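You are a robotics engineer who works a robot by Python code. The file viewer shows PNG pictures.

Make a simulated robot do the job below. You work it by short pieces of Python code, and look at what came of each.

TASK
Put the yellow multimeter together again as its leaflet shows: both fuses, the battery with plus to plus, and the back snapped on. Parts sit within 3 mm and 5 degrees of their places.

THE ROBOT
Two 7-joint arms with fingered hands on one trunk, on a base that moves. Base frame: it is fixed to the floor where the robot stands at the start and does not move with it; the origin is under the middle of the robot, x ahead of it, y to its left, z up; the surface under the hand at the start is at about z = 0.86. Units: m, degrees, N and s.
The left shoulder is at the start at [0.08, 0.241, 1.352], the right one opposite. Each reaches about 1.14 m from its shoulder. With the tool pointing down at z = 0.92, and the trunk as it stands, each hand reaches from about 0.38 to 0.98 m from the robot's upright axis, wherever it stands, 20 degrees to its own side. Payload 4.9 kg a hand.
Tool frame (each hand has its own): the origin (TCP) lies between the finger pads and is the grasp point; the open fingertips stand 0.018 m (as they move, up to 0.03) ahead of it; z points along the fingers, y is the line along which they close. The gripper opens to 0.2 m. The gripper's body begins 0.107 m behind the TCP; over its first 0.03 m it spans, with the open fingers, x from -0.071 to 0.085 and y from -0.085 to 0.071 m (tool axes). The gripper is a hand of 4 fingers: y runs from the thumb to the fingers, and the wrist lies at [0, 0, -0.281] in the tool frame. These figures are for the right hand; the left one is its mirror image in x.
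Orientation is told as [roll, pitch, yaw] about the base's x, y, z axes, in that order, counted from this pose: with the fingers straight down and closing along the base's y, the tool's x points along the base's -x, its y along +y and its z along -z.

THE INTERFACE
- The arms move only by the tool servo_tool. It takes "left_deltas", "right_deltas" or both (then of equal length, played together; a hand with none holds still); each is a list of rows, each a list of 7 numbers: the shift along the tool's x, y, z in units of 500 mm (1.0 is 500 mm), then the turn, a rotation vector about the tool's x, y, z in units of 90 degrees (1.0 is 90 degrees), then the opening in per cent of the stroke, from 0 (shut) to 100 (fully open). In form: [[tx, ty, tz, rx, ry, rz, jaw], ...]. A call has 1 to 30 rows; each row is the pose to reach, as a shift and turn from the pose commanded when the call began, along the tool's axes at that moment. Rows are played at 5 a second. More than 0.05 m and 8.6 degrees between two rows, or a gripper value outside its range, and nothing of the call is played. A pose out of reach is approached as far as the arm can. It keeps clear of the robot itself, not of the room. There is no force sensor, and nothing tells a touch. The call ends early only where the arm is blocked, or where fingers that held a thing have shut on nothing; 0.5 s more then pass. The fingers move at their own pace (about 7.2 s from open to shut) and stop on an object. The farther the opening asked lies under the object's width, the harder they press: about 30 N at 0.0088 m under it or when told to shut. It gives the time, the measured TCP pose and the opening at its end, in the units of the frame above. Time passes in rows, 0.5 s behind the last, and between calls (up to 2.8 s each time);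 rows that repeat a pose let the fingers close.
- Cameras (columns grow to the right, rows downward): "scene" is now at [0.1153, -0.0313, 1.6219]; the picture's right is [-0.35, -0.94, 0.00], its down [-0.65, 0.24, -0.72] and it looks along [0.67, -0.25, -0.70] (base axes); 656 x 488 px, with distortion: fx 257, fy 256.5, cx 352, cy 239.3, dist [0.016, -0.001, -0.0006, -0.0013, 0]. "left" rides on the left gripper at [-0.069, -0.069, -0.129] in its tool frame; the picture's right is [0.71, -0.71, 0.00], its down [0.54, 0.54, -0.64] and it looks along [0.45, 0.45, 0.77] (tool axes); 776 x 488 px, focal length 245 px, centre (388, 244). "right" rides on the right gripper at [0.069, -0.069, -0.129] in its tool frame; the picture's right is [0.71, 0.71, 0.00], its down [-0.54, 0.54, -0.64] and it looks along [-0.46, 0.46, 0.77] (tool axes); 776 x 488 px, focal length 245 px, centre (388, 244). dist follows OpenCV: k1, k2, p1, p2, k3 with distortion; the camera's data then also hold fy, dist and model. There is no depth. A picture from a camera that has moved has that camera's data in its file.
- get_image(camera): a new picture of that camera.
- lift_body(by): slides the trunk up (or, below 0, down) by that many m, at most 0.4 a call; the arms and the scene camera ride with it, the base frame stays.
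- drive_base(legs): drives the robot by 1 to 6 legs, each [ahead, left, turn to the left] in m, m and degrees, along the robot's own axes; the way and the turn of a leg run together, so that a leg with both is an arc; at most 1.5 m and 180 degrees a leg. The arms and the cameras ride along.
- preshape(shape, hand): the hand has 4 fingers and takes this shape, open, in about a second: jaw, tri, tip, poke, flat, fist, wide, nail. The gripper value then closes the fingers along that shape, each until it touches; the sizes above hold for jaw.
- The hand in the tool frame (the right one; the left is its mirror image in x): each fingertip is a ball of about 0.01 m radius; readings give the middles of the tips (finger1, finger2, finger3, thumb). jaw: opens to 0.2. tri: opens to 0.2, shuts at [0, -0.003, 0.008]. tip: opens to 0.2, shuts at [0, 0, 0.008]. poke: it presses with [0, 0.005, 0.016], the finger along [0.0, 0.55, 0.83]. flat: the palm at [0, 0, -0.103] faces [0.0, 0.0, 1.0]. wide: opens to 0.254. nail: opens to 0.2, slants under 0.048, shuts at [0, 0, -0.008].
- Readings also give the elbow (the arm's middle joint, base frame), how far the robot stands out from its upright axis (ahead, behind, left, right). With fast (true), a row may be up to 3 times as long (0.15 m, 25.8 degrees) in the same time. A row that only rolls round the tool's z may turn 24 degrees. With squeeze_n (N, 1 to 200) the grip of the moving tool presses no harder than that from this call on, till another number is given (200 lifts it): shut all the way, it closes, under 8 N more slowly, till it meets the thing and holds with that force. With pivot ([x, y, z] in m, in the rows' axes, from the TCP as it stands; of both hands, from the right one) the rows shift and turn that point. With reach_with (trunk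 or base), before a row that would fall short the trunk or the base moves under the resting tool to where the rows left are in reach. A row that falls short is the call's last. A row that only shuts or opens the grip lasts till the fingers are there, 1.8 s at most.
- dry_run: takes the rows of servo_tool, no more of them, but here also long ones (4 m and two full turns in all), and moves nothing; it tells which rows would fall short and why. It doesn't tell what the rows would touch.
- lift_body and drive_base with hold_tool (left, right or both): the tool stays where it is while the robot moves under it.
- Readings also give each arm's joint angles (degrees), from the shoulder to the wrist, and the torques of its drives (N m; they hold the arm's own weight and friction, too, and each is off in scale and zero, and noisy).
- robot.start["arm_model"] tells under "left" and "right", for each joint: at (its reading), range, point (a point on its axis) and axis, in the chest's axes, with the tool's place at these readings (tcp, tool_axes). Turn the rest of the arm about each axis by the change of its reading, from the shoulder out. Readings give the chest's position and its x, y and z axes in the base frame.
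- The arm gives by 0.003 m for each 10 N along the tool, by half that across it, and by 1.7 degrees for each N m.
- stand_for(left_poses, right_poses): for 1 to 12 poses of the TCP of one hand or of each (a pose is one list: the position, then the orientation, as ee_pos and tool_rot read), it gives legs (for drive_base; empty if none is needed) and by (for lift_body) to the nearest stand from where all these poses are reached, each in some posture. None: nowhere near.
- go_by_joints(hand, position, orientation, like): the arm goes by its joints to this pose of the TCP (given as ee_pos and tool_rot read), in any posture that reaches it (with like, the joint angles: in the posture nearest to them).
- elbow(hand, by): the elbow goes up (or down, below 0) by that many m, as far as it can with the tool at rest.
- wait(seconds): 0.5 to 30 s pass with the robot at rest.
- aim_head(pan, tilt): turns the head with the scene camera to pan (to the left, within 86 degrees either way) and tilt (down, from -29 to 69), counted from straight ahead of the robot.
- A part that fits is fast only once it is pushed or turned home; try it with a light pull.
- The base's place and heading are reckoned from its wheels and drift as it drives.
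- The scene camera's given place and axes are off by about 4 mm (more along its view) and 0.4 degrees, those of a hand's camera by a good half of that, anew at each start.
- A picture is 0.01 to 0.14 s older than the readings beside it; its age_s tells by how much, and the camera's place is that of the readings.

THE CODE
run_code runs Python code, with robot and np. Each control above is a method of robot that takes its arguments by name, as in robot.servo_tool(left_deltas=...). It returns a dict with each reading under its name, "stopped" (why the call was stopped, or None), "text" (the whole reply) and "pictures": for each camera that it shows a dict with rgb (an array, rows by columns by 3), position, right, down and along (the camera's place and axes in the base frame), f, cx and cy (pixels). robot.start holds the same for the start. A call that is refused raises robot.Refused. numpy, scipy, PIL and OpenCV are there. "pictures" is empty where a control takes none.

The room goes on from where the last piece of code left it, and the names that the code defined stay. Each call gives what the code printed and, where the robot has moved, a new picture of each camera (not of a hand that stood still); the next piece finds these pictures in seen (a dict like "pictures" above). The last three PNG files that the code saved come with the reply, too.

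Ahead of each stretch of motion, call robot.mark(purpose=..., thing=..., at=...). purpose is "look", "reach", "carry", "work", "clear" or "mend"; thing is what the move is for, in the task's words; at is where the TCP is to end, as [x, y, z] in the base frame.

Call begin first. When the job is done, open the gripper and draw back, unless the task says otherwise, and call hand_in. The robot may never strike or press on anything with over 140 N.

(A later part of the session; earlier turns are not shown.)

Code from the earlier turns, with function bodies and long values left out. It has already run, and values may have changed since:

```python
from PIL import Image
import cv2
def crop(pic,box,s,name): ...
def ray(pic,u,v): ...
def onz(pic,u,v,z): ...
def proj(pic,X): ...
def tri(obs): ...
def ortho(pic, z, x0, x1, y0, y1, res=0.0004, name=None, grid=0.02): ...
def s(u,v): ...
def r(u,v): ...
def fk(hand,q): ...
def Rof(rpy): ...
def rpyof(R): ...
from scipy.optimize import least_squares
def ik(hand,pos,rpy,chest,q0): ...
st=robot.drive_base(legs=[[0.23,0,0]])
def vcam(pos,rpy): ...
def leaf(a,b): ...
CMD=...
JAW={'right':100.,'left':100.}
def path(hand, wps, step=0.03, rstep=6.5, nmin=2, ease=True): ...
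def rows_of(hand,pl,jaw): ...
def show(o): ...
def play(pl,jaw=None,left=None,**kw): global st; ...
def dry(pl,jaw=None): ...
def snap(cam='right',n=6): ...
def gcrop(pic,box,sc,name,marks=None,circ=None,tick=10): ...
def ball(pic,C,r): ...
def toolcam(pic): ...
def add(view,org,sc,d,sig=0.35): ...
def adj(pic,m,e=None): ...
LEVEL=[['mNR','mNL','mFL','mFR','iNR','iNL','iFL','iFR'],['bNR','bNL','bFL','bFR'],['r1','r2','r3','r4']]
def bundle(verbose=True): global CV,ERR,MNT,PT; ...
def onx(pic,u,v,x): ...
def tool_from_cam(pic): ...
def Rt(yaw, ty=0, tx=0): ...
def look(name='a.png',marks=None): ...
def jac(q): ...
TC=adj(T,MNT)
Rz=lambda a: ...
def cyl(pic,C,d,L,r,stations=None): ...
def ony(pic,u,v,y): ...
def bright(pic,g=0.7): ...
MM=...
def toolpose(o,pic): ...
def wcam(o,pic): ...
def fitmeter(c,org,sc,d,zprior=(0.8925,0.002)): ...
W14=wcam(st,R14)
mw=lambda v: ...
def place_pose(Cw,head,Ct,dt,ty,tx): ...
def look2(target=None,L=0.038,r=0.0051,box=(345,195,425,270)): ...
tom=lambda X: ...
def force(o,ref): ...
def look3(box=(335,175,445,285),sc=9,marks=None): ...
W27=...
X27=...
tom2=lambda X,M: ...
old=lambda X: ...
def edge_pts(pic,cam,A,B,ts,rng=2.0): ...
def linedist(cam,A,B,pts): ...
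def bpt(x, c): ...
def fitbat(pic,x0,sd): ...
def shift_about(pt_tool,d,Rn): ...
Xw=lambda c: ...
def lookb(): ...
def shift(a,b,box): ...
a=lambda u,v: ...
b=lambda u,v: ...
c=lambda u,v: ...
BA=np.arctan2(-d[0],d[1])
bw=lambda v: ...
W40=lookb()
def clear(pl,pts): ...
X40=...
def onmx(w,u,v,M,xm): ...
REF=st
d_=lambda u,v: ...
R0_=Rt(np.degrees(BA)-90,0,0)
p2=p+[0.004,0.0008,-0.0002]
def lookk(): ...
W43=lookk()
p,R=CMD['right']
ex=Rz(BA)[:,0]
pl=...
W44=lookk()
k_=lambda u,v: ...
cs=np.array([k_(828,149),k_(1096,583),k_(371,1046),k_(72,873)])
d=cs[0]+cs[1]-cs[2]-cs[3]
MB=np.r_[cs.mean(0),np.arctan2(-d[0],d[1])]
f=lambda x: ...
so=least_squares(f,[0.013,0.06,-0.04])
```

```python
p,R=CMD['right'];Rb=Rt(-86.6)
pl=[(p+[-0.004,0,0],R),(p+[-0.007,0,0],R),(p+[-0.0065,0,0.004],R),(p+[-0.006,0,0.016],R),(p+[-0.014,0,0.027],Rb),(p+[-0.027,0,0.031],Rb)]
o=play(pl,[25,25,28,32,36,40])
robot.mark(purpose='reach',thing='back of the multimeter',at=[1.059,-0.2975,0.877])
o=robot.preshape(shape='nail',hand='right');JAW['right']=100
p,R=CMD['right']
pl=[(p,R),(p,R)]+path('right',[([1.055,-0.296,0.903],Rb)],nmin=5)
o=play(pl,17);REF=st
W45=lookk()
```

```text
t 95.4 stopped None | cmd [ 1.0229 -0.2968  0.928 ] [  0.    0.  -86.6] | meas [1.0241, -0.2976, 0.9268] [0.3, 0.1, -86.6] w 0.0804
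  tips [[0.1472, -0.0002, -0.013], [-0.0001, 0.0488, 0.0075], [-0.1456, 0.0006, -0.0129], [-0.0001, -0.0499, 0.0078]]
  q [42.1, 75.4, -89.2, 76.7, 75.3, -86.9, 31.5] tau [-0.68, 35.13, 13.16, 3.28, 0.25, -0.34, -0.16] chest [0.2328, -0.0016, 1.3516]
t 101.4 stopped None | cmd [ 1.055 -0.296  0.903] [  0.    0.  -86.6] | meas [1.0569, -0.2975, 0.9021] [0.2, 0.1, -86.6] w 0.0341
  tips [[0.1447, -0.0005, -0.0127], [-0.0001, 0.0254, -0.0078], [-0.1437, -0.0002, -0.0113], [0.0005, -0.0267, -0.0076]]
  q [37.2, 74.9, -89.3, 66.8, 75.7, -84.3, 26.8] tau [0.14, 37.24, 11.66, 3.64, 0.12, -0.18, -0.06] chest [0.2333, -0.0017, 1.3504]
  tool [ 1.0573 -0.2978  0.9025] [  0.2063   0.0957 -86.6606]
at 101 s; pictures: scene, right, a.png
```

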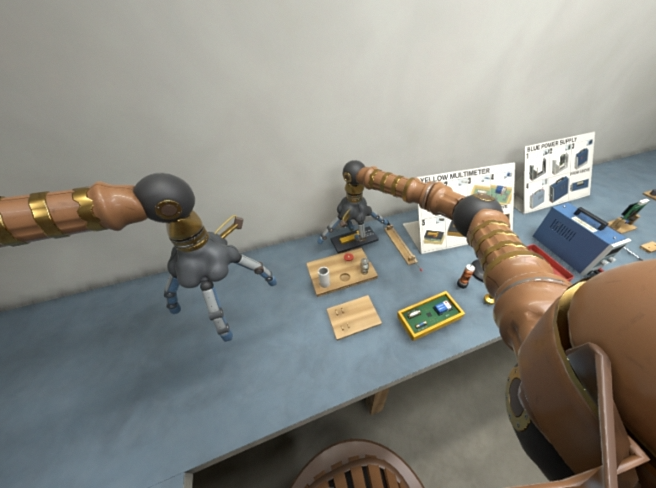

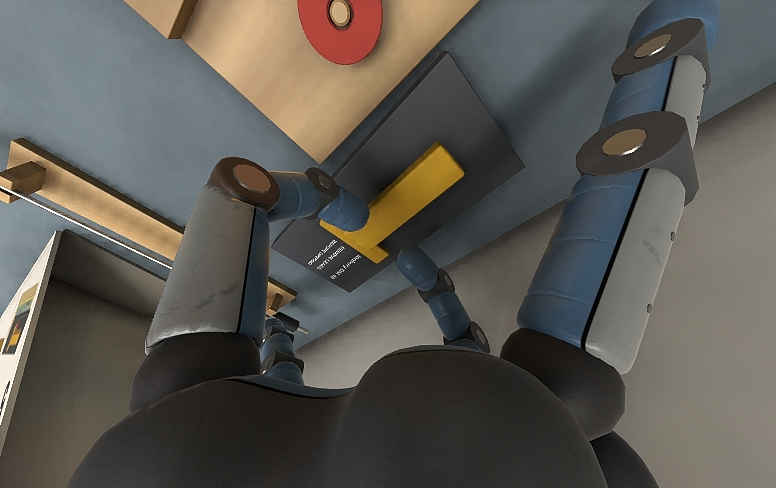

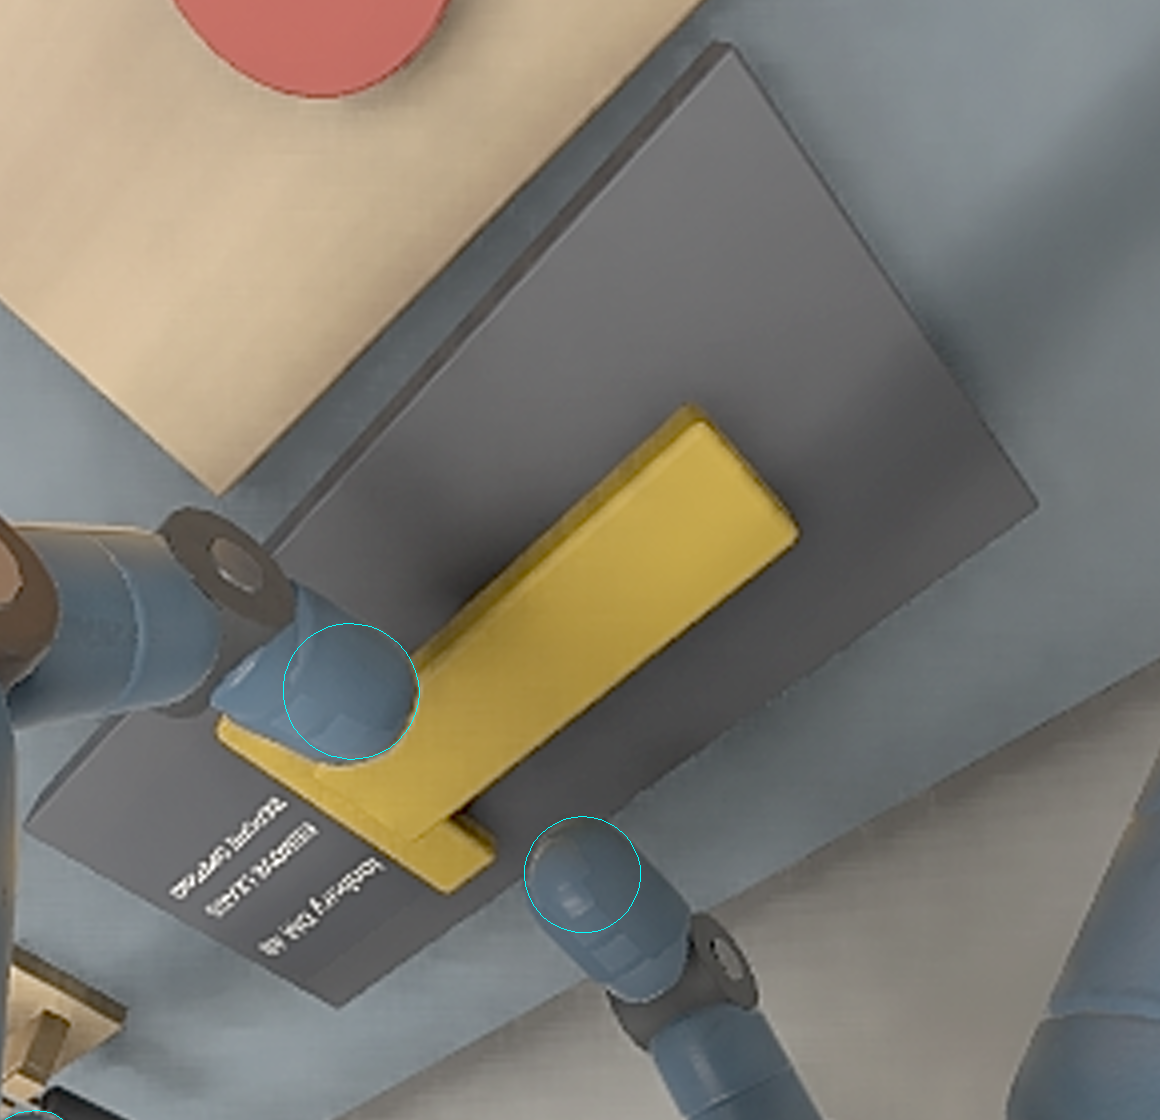

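```python
k_=lambda u,v:onz(W45,265+u/4,40+v/4,0.8752)
cs=np.array([k_(733,45),k_(1041,507),k_(339,1009),k_(22,829)]);d=cs[0]+cs[1]-cs[2]-cs[3];MB=np.r_[cs.mean(0),np.arctan2(-d[0],d[1])];print(MB[:3],np.degrees(MB[3]))
print('antenna rest',onz(W45,265+67/4,40+1022/4,0.866),onz(W45,265+48/4,40+1088/4,0.882))
G=MB[:3]+Rz(MB[3])@[0,0.003,0];G[2]=0.8772
err=W45['tp']-CMD['right'][0];print(G,err)
Rb=Rt(np.degrees(MB[3])-90)
o=play(path('right',[(G-0.7*err*[1,1,0],Rb)],nmin=5))
print(force(st,REF))
W46=lookk()
```

```text
[ 1.0582 -0.3004  0.8752] 3.376326488013922
antenna rest [ 1.0681 -0.4576  0.866 ] [ 1.0722 -0.4636  0.882 ]
[ 1.058  -0.2974  0.8772] [ 0.0023 -0.0018 -0.0005]
t 102.7 stopped None | cmd [ 1.0564 -0.2961  0.8772] [  0.    0.  -86.6] | meas [1.0571, -0.2988, 0.8782] [0.0, 0.1, -86.8] w 0.0347
  tips [[0.1447, -0.0005, -0.0127], [-0.0001, 0.0254, -0.0078], [-0.1437, -0.0002, -0.0113], [-0.0002, -0.0262, -0.007]]
  q [36.7, 73.1, -89.6, 64.9, 74.4, -82.9, 25.9] tau [-0.89, 33.71, 10.01, 2.74, -0.02, 0.17, -0.15] chest [0.2317, -0.0008, 1.3511]
[-1.6 -0.6  6.1]
  tool [ 1.0564 -0.2985  0.8781] [  0.0557   0.1303 -86.8116]
at 103 s; pictures: scene, right, a.png
```

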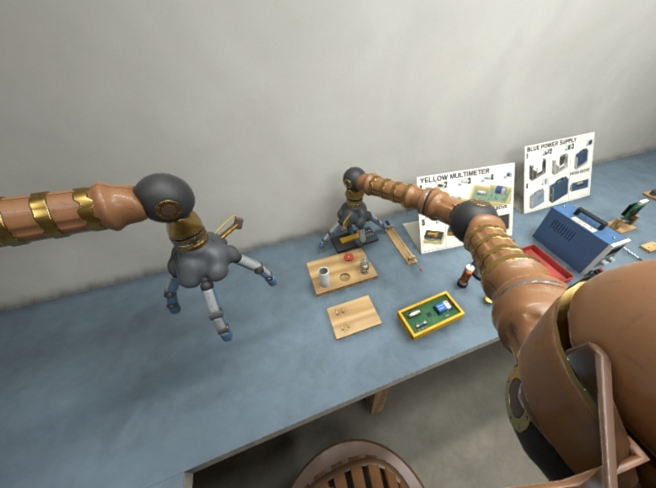

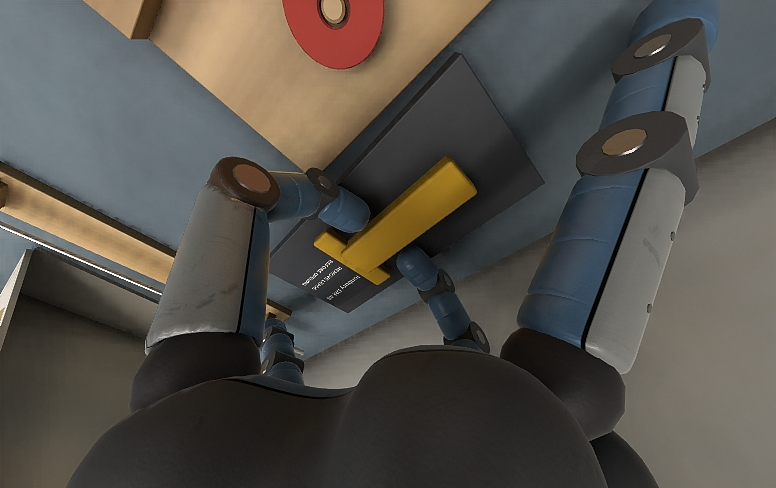

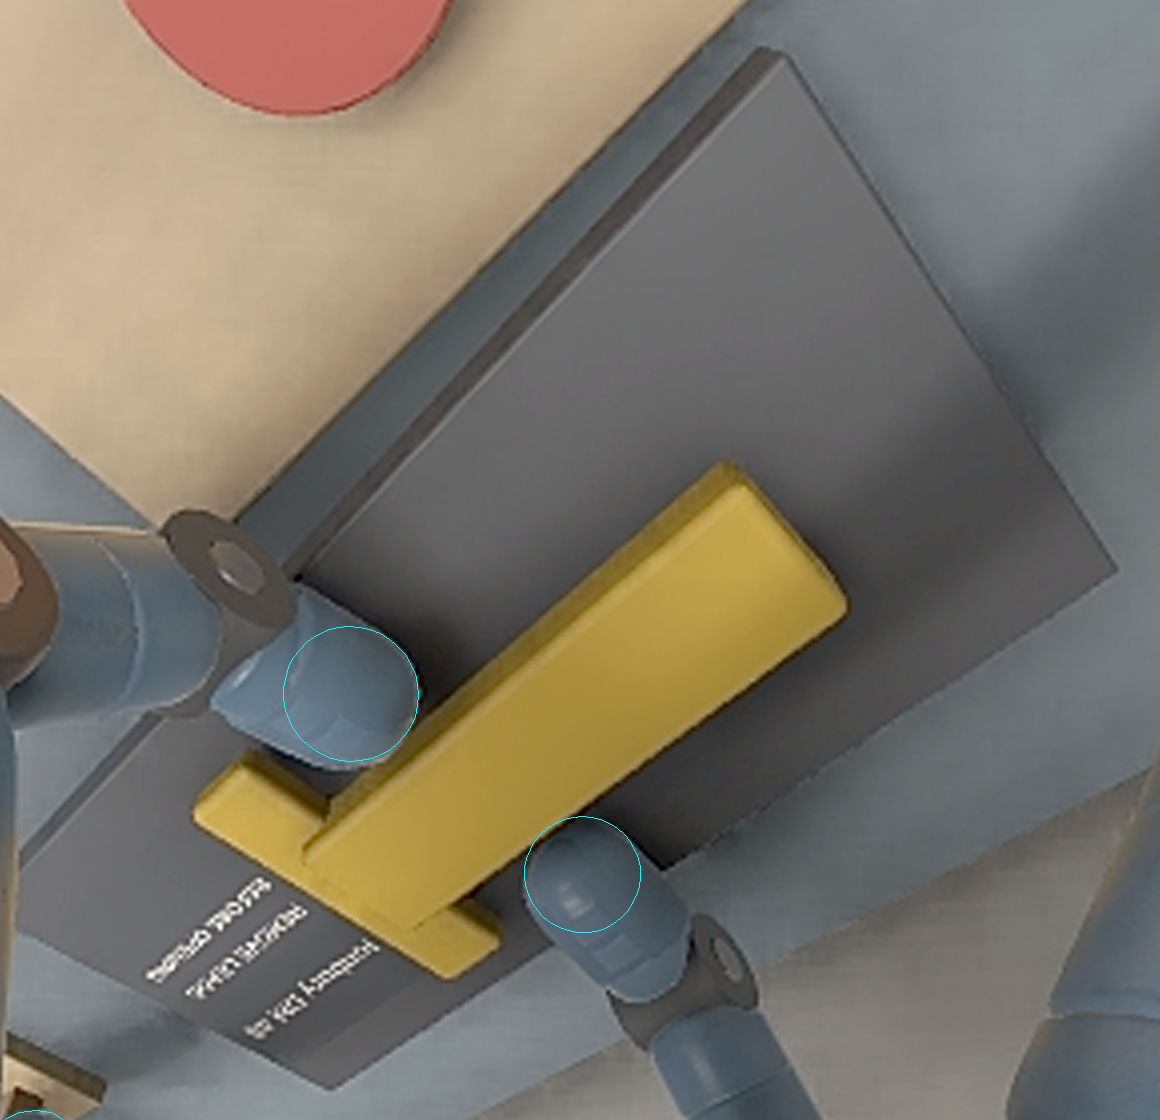

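```python
p,R=CMD['right'];p=p+[0.001,0.0008,0.001]
o=play([(p,R),(p,R),(p,R)],[17,0,0],squeeze_n=12)
print(force(st,REF))
W47=lookk()
```

```text
t 104.5 stopped None | cmd [ 1.0574 -0.2953  0.8782] [  0.    0.  -86.6] | meas [1.0572, -0.298, 0.877] [0.0, 0.1, -86.8] w 0.0241
  tips [[0.1268, -0.0001, 0.0018], [0.0, 0.0194, -0.0088], [-0.1257, -0.0008, 0.0019], [-0.0001, -0.0205, -0.0093]]
  q [36.5, 73.1, -89.5, 64.7, 74.4, -82.9, 25.8] tau [-0.86, 36.17, 11.31, 3.16, 0.0, 0.36, -0.11] chest [0.2321, -0.0011, 1.351]
[-2.1 -0.7  2.6]
  tool [ 1.0569 -0.2979  0.8767] [  0.0329   0.1517 -86.7546]
at 104 s; pictures: scene, right, a.png
```

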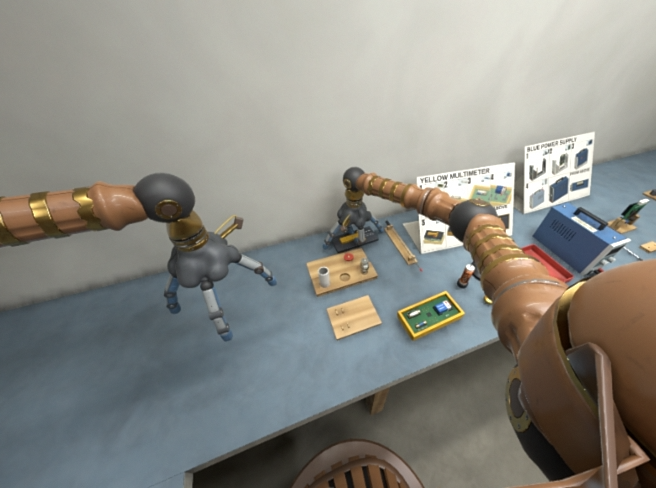

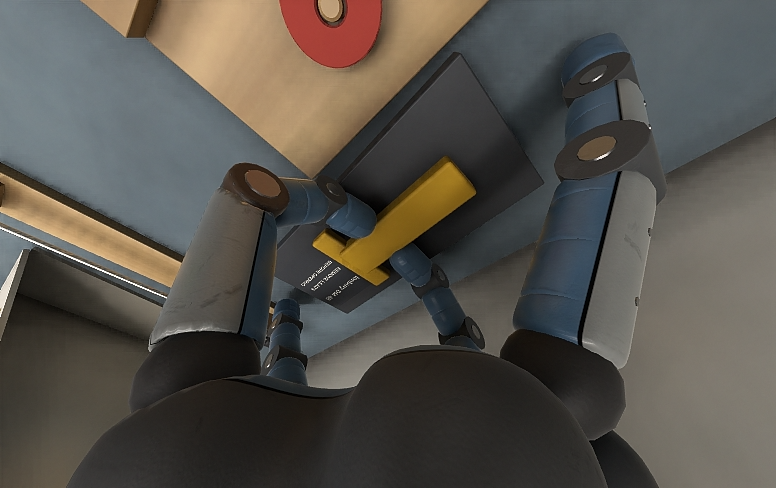

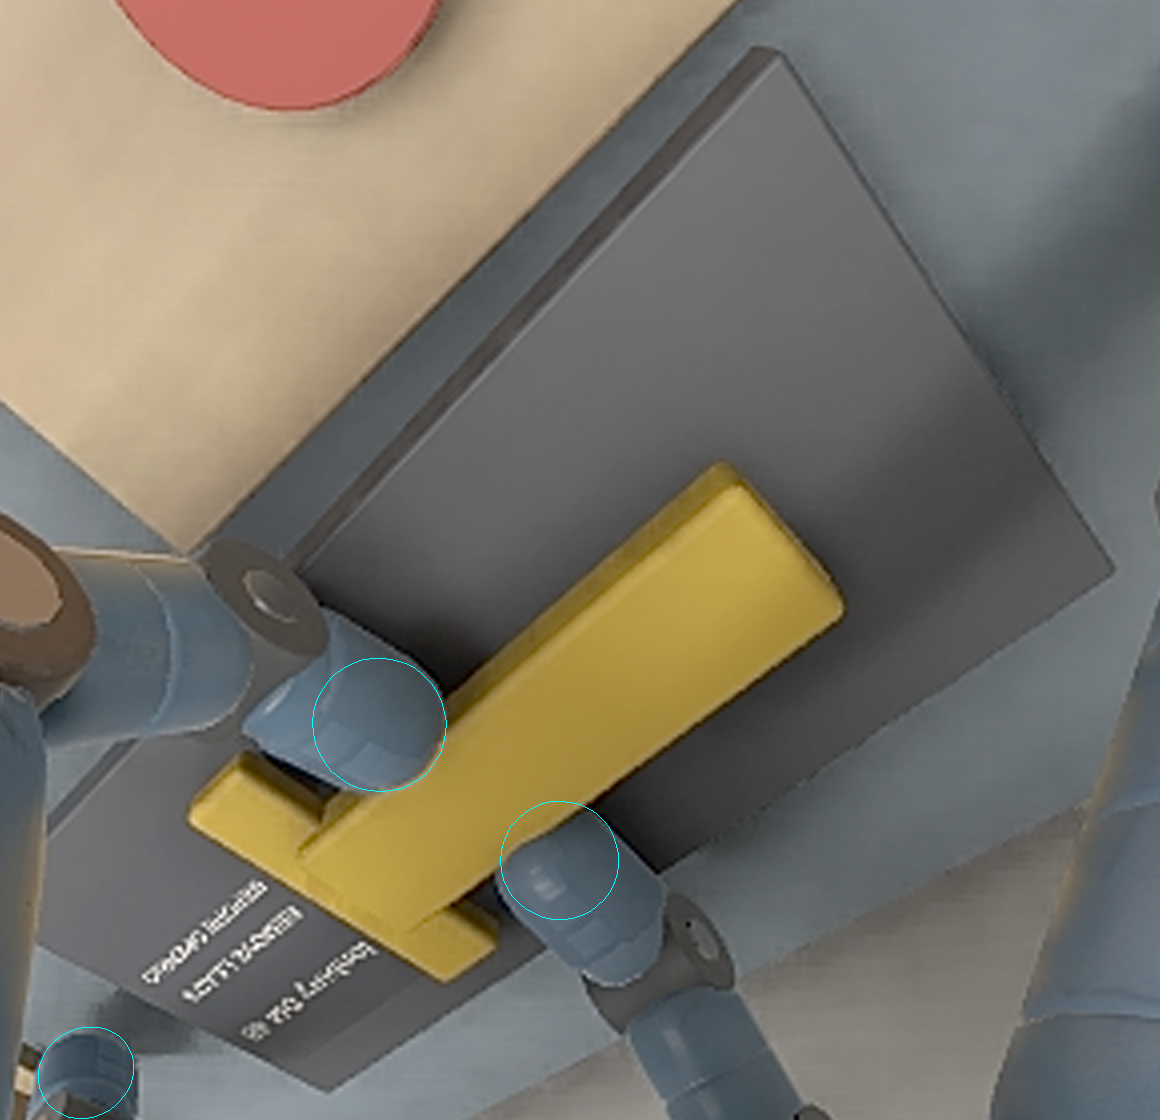

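```python
robot.mark(purpose='carry',thing='back of the multimeter',at=[0.642,-0.399,0.907])
p,R=CMD['right']
o=play([(p+[0,0,z],R) for z in (0.004,0.011,0.02,0.028)])
print(force(st,REF))
W48=lookk()
print('stand end',shift(W47,W48,(425,150,482,205)),'crossbar',shift(W47,W48,(345,262,392,292)))
```

```text
t 105.8 stopped None | cmd [ 1.0574 -0.2953  0.9062] [  0.    0.  -86.6] | meas [1.0578, -0.2977, 0.9051] [0.1, 0.0, -86.5] w 0.0233
  tips [[0.1161, -0.0004, 0.0058], [-0.0012, 0.0195, -0.0086], [-0.1207, 0.0002, 0.0048], [-0.0001, -0.0205, -0.0093]]
  q [37.2, 75.1, -89.3, 66.8, 75.9, -84.3, 26.8] tau [-0.49, 37.92, 12.49, 3.06, 0.24, -0.35, -0.18] chest [0.233, -0.0023, 1.3513]
[ 0.4 -0.2 -1.5]
  tool [ 1.0575 -0.2973  0.9048] [  0.1902   0.0493 -86.5969]
stand end [-0.15  0.2 ] crossbar [-0.01  0.08]
at 106 s; pictures: scene, right, a.png
```

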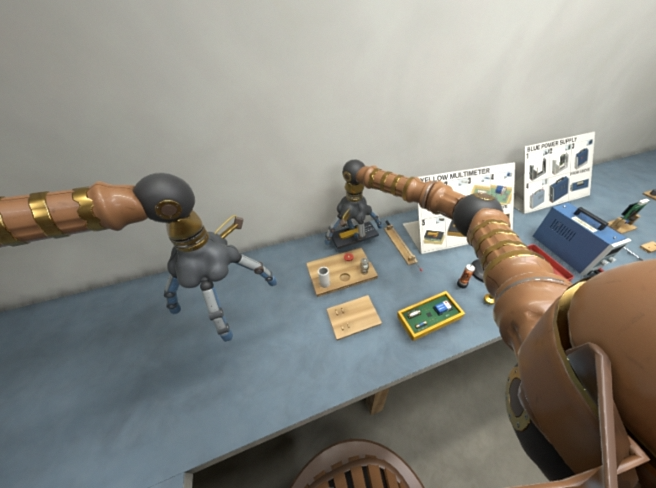

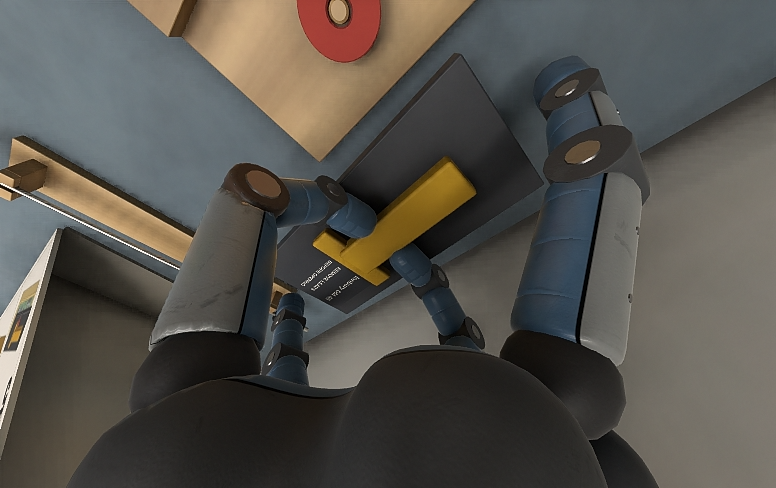

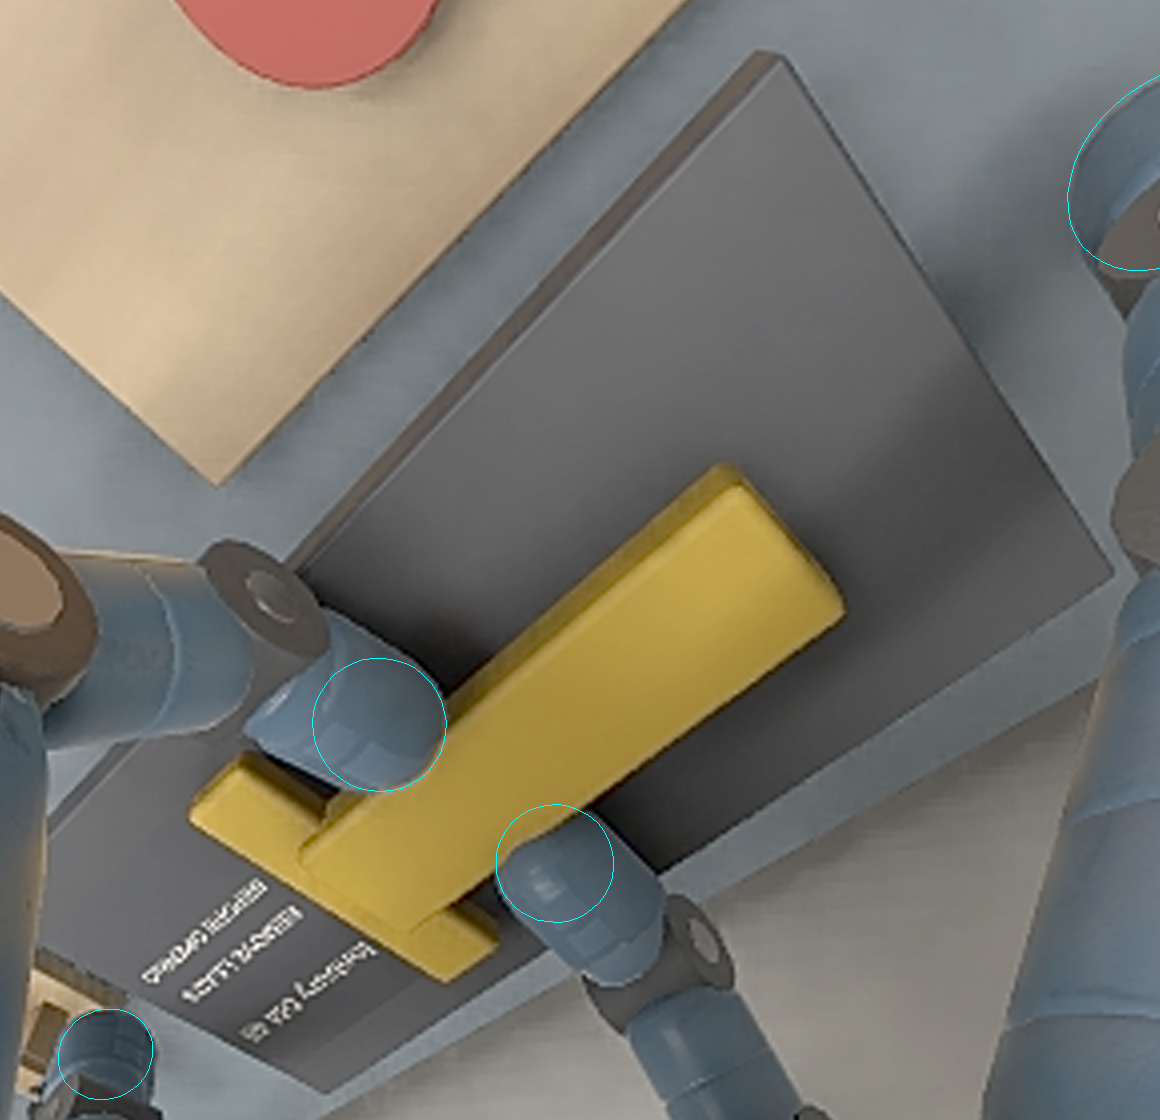

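```python
MX=np.array([0.642,-0.4018,0.8928,np.radians(3.5)])
k_=lambda u,v:onz(TC,265+u/4,40+v/4,0.0015)
cs=np.array([k_(783,56),k_(1116,574),k_(328,1096)]);print(cs,(cs[0]+cs[2])/2,np.linalg.norm(cs[0]-cs[1]),np.linalg.norm(cs[2]-cs[1]),np.degrees(np.arctan2((cs[2]-cs[1])[1],-(cs[2]-cs[1])[0])))
Ck=(cs[0]+cs[2])/2;Rb=Rt(-86.6)
H=MX[:3]-Rb@Ck;H[2]=0.923
pl=path('right',[([1.05,-0.297,0.965],Rb),([1.0,-0.302,0.997],Rb),([0.80,-0.345,1.0],Rb),(H+[0.02,0.005,0.04],Rb),(H+[0.002,0,0.015],Rb),(H,Rb)],step=0.027)
clear(pl,[[x,y,0.008] for x in (-0.12,-0.09,-0.06,-0.03,0,0.03,0.06,0.09,0.12) for y in (-0.04,0,0.04)])
d=robot.dry_run(right_deltas=rows_of('right',pl,0));print(len(pl),d['text'][:40])
if 'every row is in reach' in d['text']:
    o=play(pl);REF=st
    W49=lookk()
    print('stand end',shift(W48,W49,(425,150,482,205)),'crossbar',shift(W48,W49,(345,262,392,292)))
    gcrop(bright(W49,0.6),(255,25,555,320),4,'a.png',marks=proj(W49,[MX[:3]+Rz(MX[3])@MM[k] for k in LEVEL[0]]))
```

```text
[[ 0.0899 -0.0424  0.0015]
 [ 0.09    0.0429  0.0015]
 [-0.0942  0.0437  0.0015]] [-0.0022  0.0007  0.0015] 0.08522623460403389 0.1842750514026518 0.2681061464451553
rotor 0.027; tube 0.061; coil 0.039; brass 0.079; 
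25 every row is in reach
right fingertips a
t 111.2 stopped None | cmd [ 0.6412 -0.3997  0.923 ] [  0.    0.  -86.6] | meas [0.6432, -0.3998, 0.9212] [0.1, 0.1, -86.5] w 0.0233
  tips [[0.1161, -0.0004, 0.0058], [-0.0012, 0.0195, -0.0086], [-0.1207, 0.0002, 0.0048], [-0.0001, -0.0205, -0.0093]]
  q [93.2, 73.9, -106.7, 136.8, 66.8, -90.4, 42.5] tau [-0.47, 22.64, 10.8, 6.03, 0.31, -0.34, -0.09] chest [0.23, -0.0031, 1.3501]
  tool [ 0.6425 -0.3996  0.9212] [  0.1287   0.1634 -86.61  ]
stand end [1.43 0.88] crossbar [-0.22 -0.14]
at 111 s; pictures: scene, right, a.png
```

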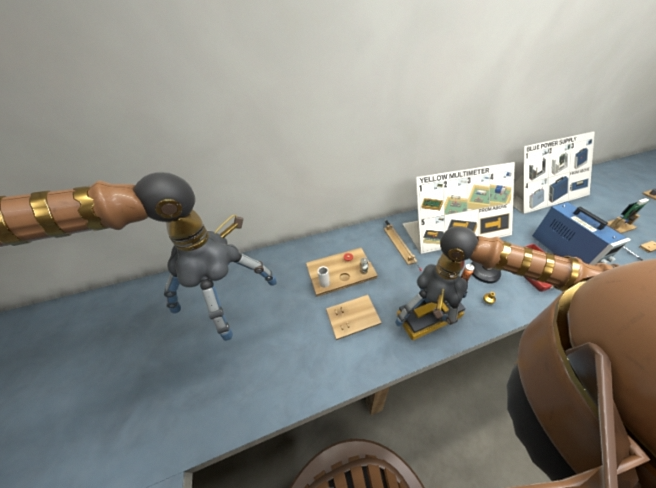

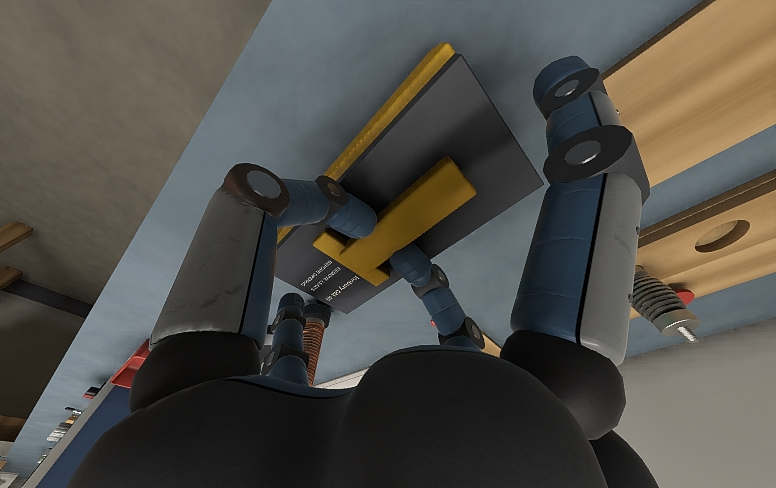

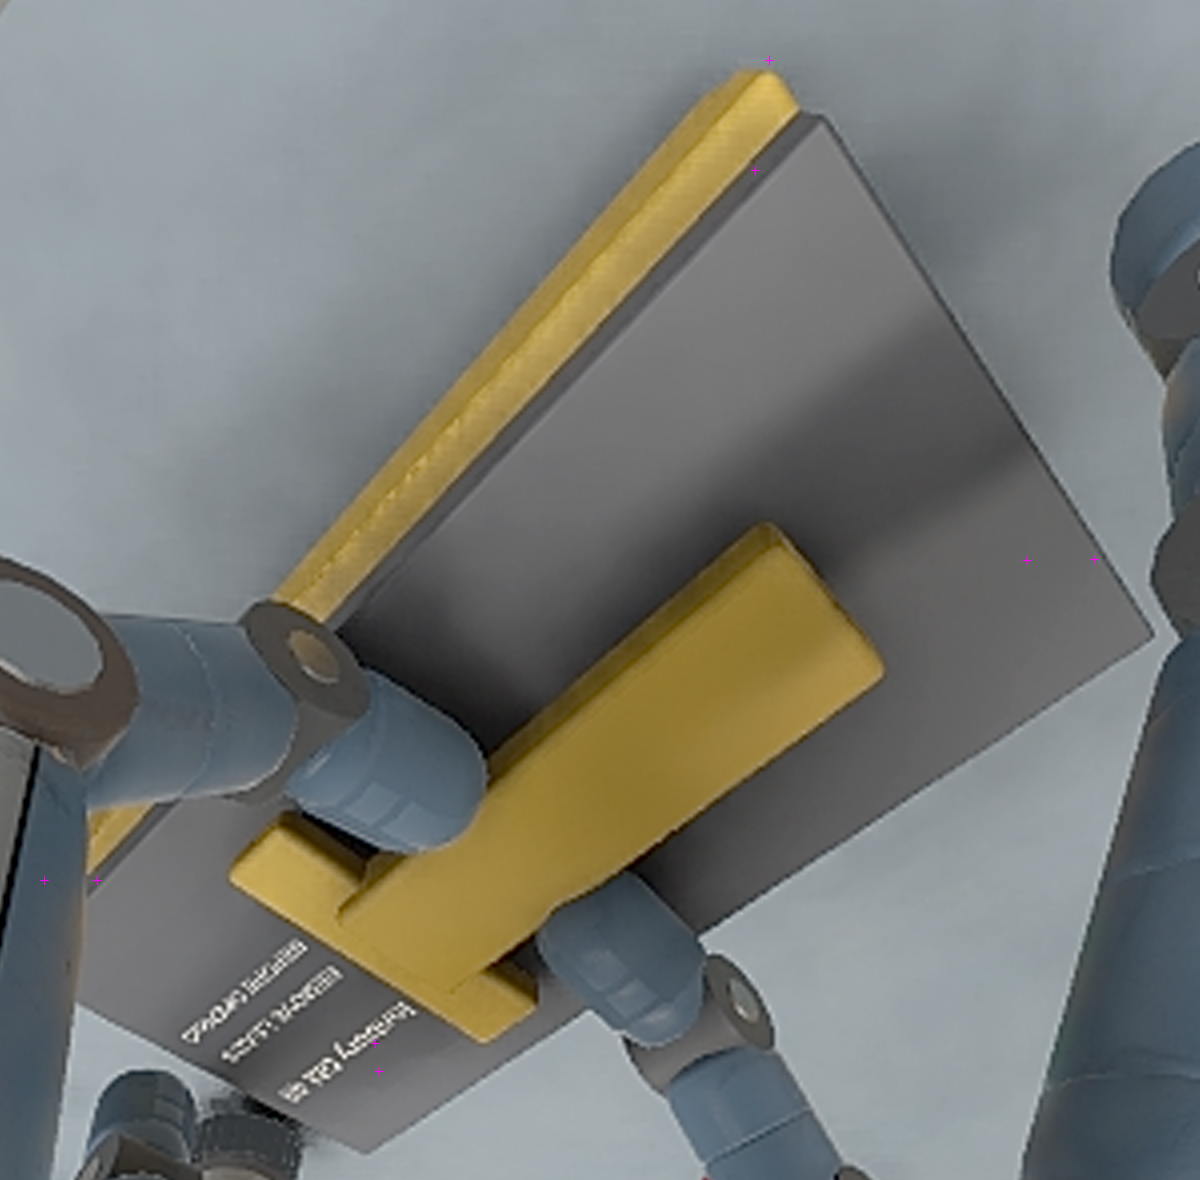

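```python
def mortho(w,M,z,xr,yr,res=0.1):
    xs=np.arange(xr[1],xr[0],-res);ys=np.arange(yr[1],yr[0],-res);X,Y=np.meshgrid(xs,ys,indexing='ij')
    Pw=M[:3]+np.stack([X.ravel(),Y.ravel(),np.full(X.size,z)],1)/1000@Rz(M[3]).T
    uv=proj(w,Pw).astype(np.float32);im=np.ascontiguousarray(cv2.remap(bright(w,0.7)['rgb'],uv[:,0].reshape(X.shape),uv[:,1].reshape(X.shape),cv2.INTER_CUBIC))
    for gx in (-46,-43,43,46): cv2.line(im,(0,int((xr[1]-gx)/res)),(im.shape[1],int((xr[1]-gx)/res)),(255,0,255),1)
    for gy in (-95,-92.3,92.3,95): cv2.line(im,(int((yr[1]-gy)/res),0),(int((yr[1]-gy)/res),im.shape[0]),(255,0,255),1)
    return im
X14=np.array([0.6417,-0.4006,0.893,np.radians(3.4)])
Image.fromarray(np.vstack([mortho(w,M,-1,(-54,-30),(-15,103)) for w,M in [(W49,MX),(W40,X40),(W14,X14),(W27,X27)]])).save('a.png')
k_=lambda u,v:onz(TC,255+u/4,25+v/4,0.0015)
cs=np.array([k_(823,116),k_(1156,635),k_(368,1156)])
print([tom(W49['tp']+W49['tR']@c_) for c_ in [*cs,(cs[0]+cs[2])/2]])
S49=snap('scene',8);gcrop(S49,(385,280,475,345),12,'b.png')
```

```text
[array([-41.6,  92.1,  27.1]), array([43.8, 92.1, 27.3]), array([ 44.2, -92.1,  26.8]), array([ 1.3, -0. , 26.9])]
at 111 s; pictures: a.png, b.png
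```

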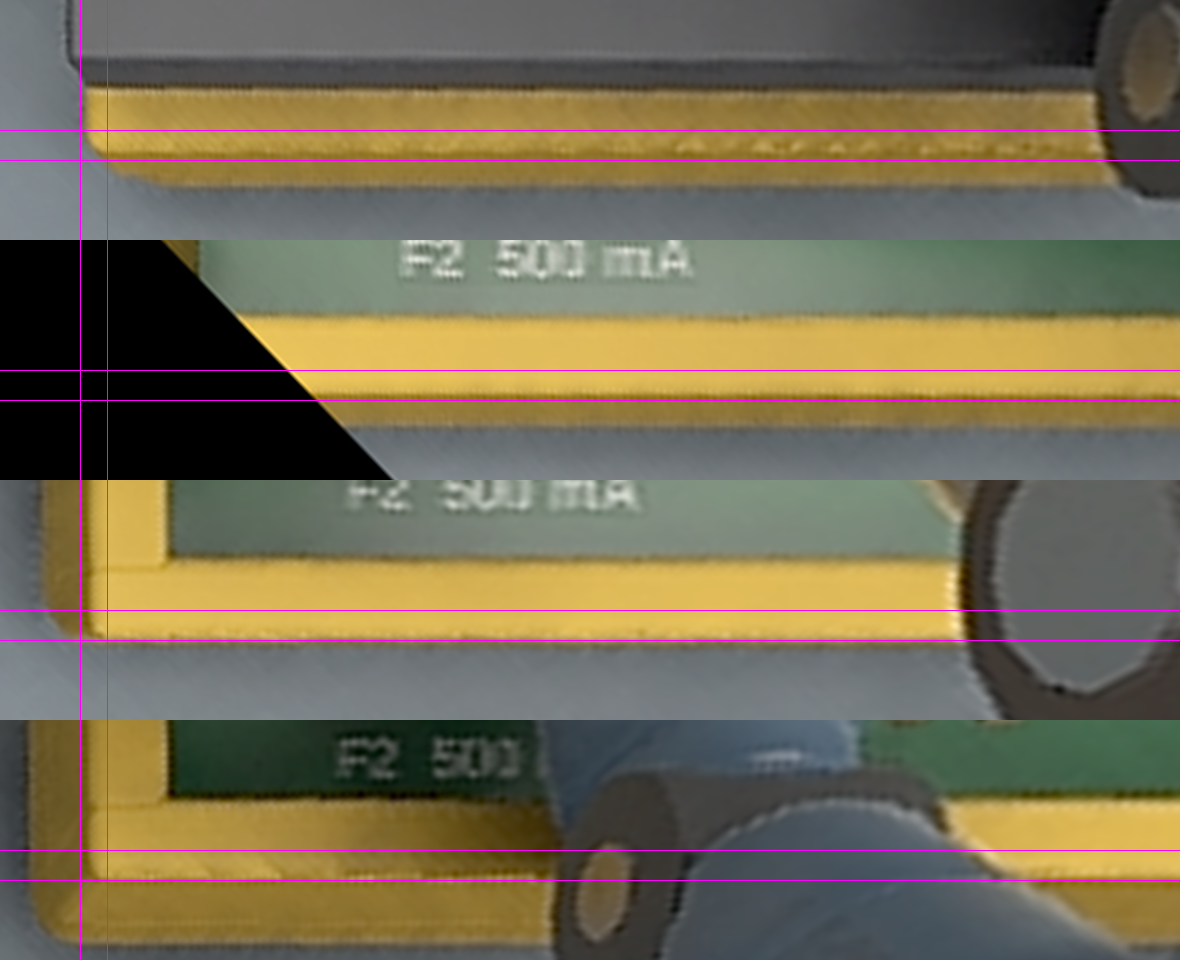

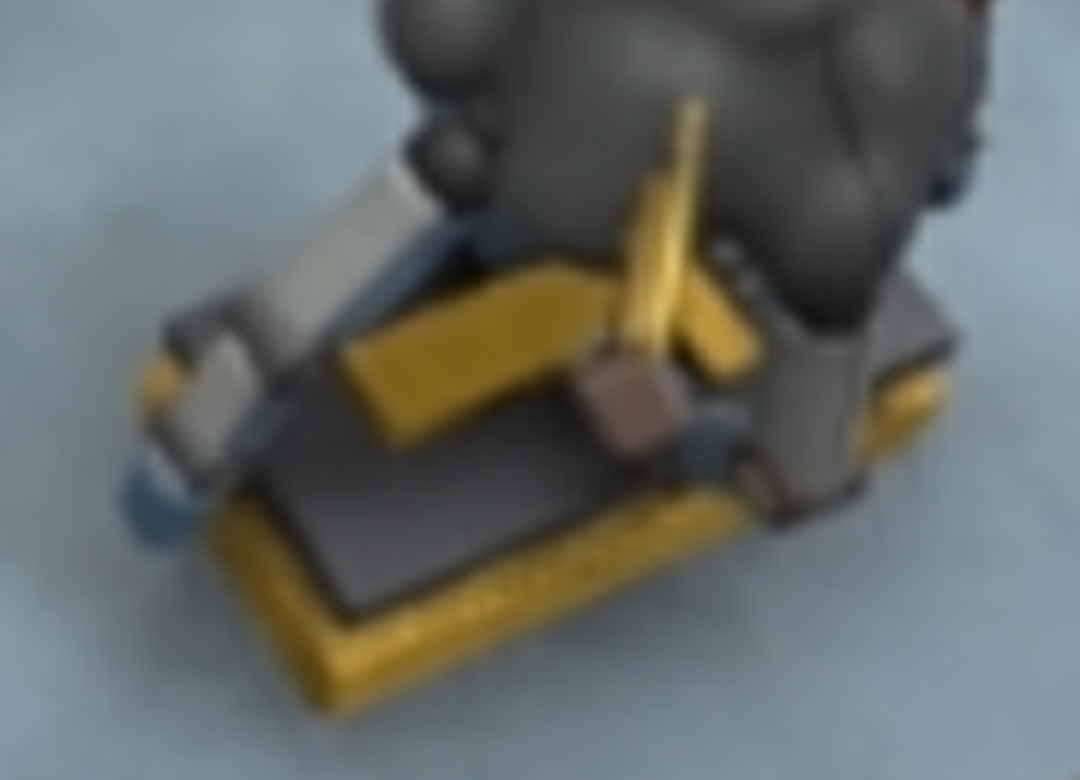

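```python
p,R=CMD['right']
o=play([(p+[-0.0009*s_,0,z],R) for s_,z in ((0.7,-0.002),(1,-0.0055),(1,-0.0085),(1,-0.011),(1,-0.013))])
print(force(st,REF))
def lookm():
    W=wcam(st,snap());print('  tool',W['tp'],rpyof(W['tR']))
    gcrop(bright(W,0.6),(255,25,555,320),4,'a.png',marks=proj(W,[MX[:3]+Rz(MX[3])@MM[k] for k in LEVEL[0]]))
    Image.fromarray(mortho(W,MX,-1,(-54,-30),(-15,103))).save('b.png')
    print('  back',[tom(W['tp']+W['tR']@c_) for c_ in [*cs,(cs[0]+cs[2])/2]]);return W
W50=lookm()
```

```text
t 112.5 stopped None | cmd [ 0.6403 -0.3997  0.91  ] [  0.    0.  -86.6] | meas [0.6412, -0.4009, 0.9115] [0.0, 0.1, -86.5] w 0.0237
  tips [[0.1161, -0.0004, 0.0058], [-0.0012, 0.0195, -0.0086], [-0.1207, 0.0002, 0.0048], [-0.0007, -0.0199, -0.0098]]
  q [93.5, 73.3, -108.1, 136.1, 65.5, -89.7, 42.0] tau [-0.01, 21.13, 7.89, 5.55, 0.59, -0.45, -0.09] chest [0.2297, -0.0026, 1.3502]
[ 1.2 -0.6  7.1]
  tool [ 0.6408 -0.4005  0.9111] [  0.0171   0.1288 -86.6507]
  back [array([-43.3,  91.3,  17. ]), array([42.1, 91.2, 17.1]), array([ 42.3, -93. ,  16.6]), array([-0.5, -0.8, 16.8])]
at 112 s; pictures: scene, right, a.png, b.png
```

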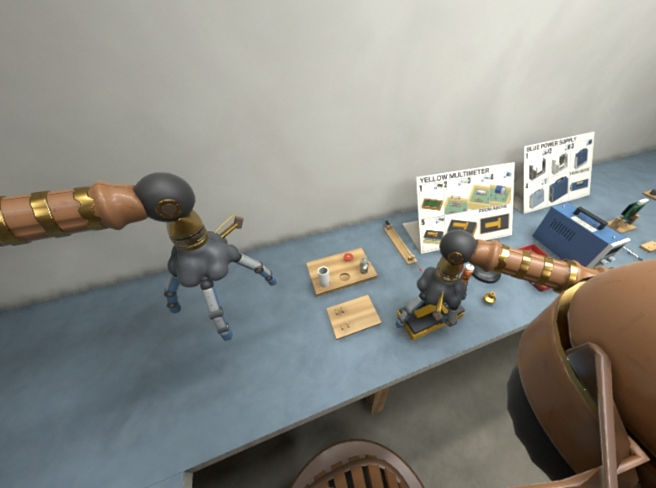

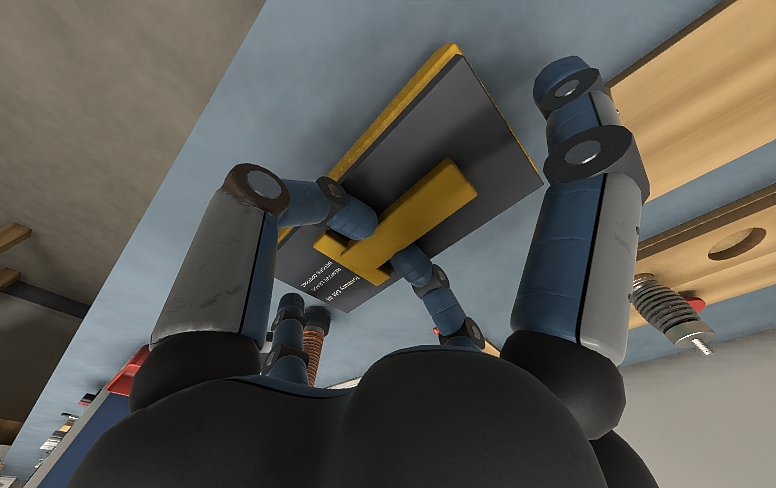

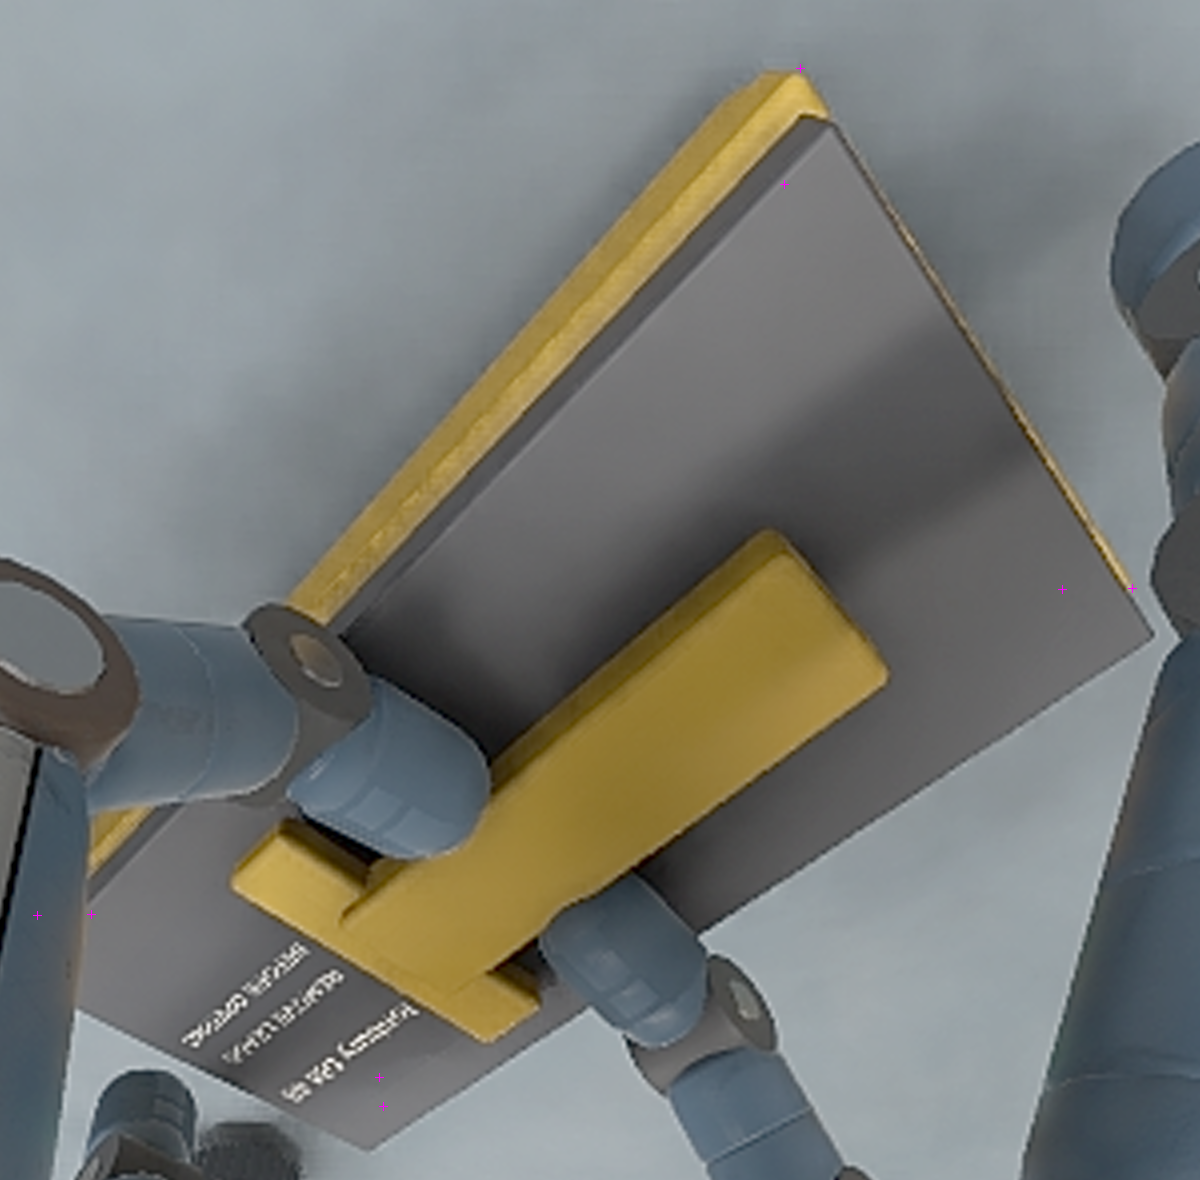

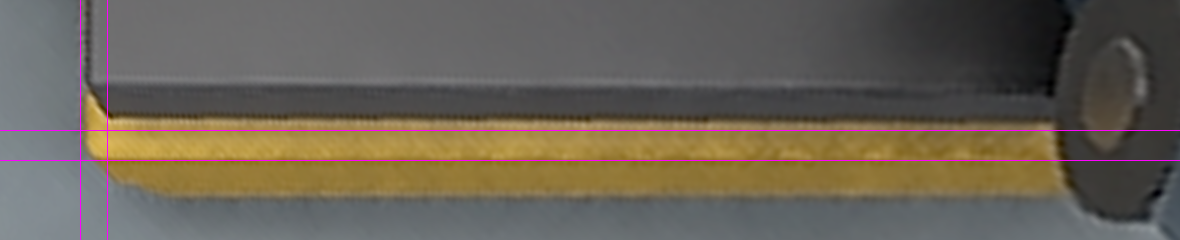

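```python
robot.mark(purpose='work',thing='back of the multimeter (snap on)',at=[0.6413,-0.3997,0.906])
p,R=CMD['right'];R=Rt(-86.3);d=np.array([0.0005,0.0007,0])
o=play([(p+0.5*d+[0,0,0.002],R),(p+d+[0,0,0.002],R)]+[(p+d+[0,-0.0002,z],R) for z in (-0.0005,-0.003,-0.0055)])
print(force(st,REF))
W51=lookm()
```

```text
t 113.9 stopped None | cmd [ 0.6408 -0.3992  0.9045] [  0.    0.  -86.3] | meas [0.641, -0.4003, 0.9083] [-0.1, 0.2, -86.6] w 0.026
  tips [[0.1161, -0.0004, 0.0058], [-0.0008, 0.0206, -0.0089], [-0.1181, -0.0005, 0.0049], [-0.0002, -0.0201, -0.0112]]
  q [93.4, 73.2, -108.3, 135.9, 65.2, -89.7, 41.9] tau [-0.91, 19.12, 5.61, 3.76, 0.65, -0.32, -0.07] chest [0.2294, -0.0012, 1.3509]
[ 0.3 -1.4 16. ]
  tool [ 0.6408 -0.4002  0.9081] [ -0.0506   0.1564 -86.6408]
  back [array([-43.3,  91.6,  14.1]), array([42.1, 91.5, 14.1]), array([ 42.3, -92.7,  13.6]), array([-0.5, -0.5, 13.8])]
at 114 s; pictures: scene, a.png, b.png
```

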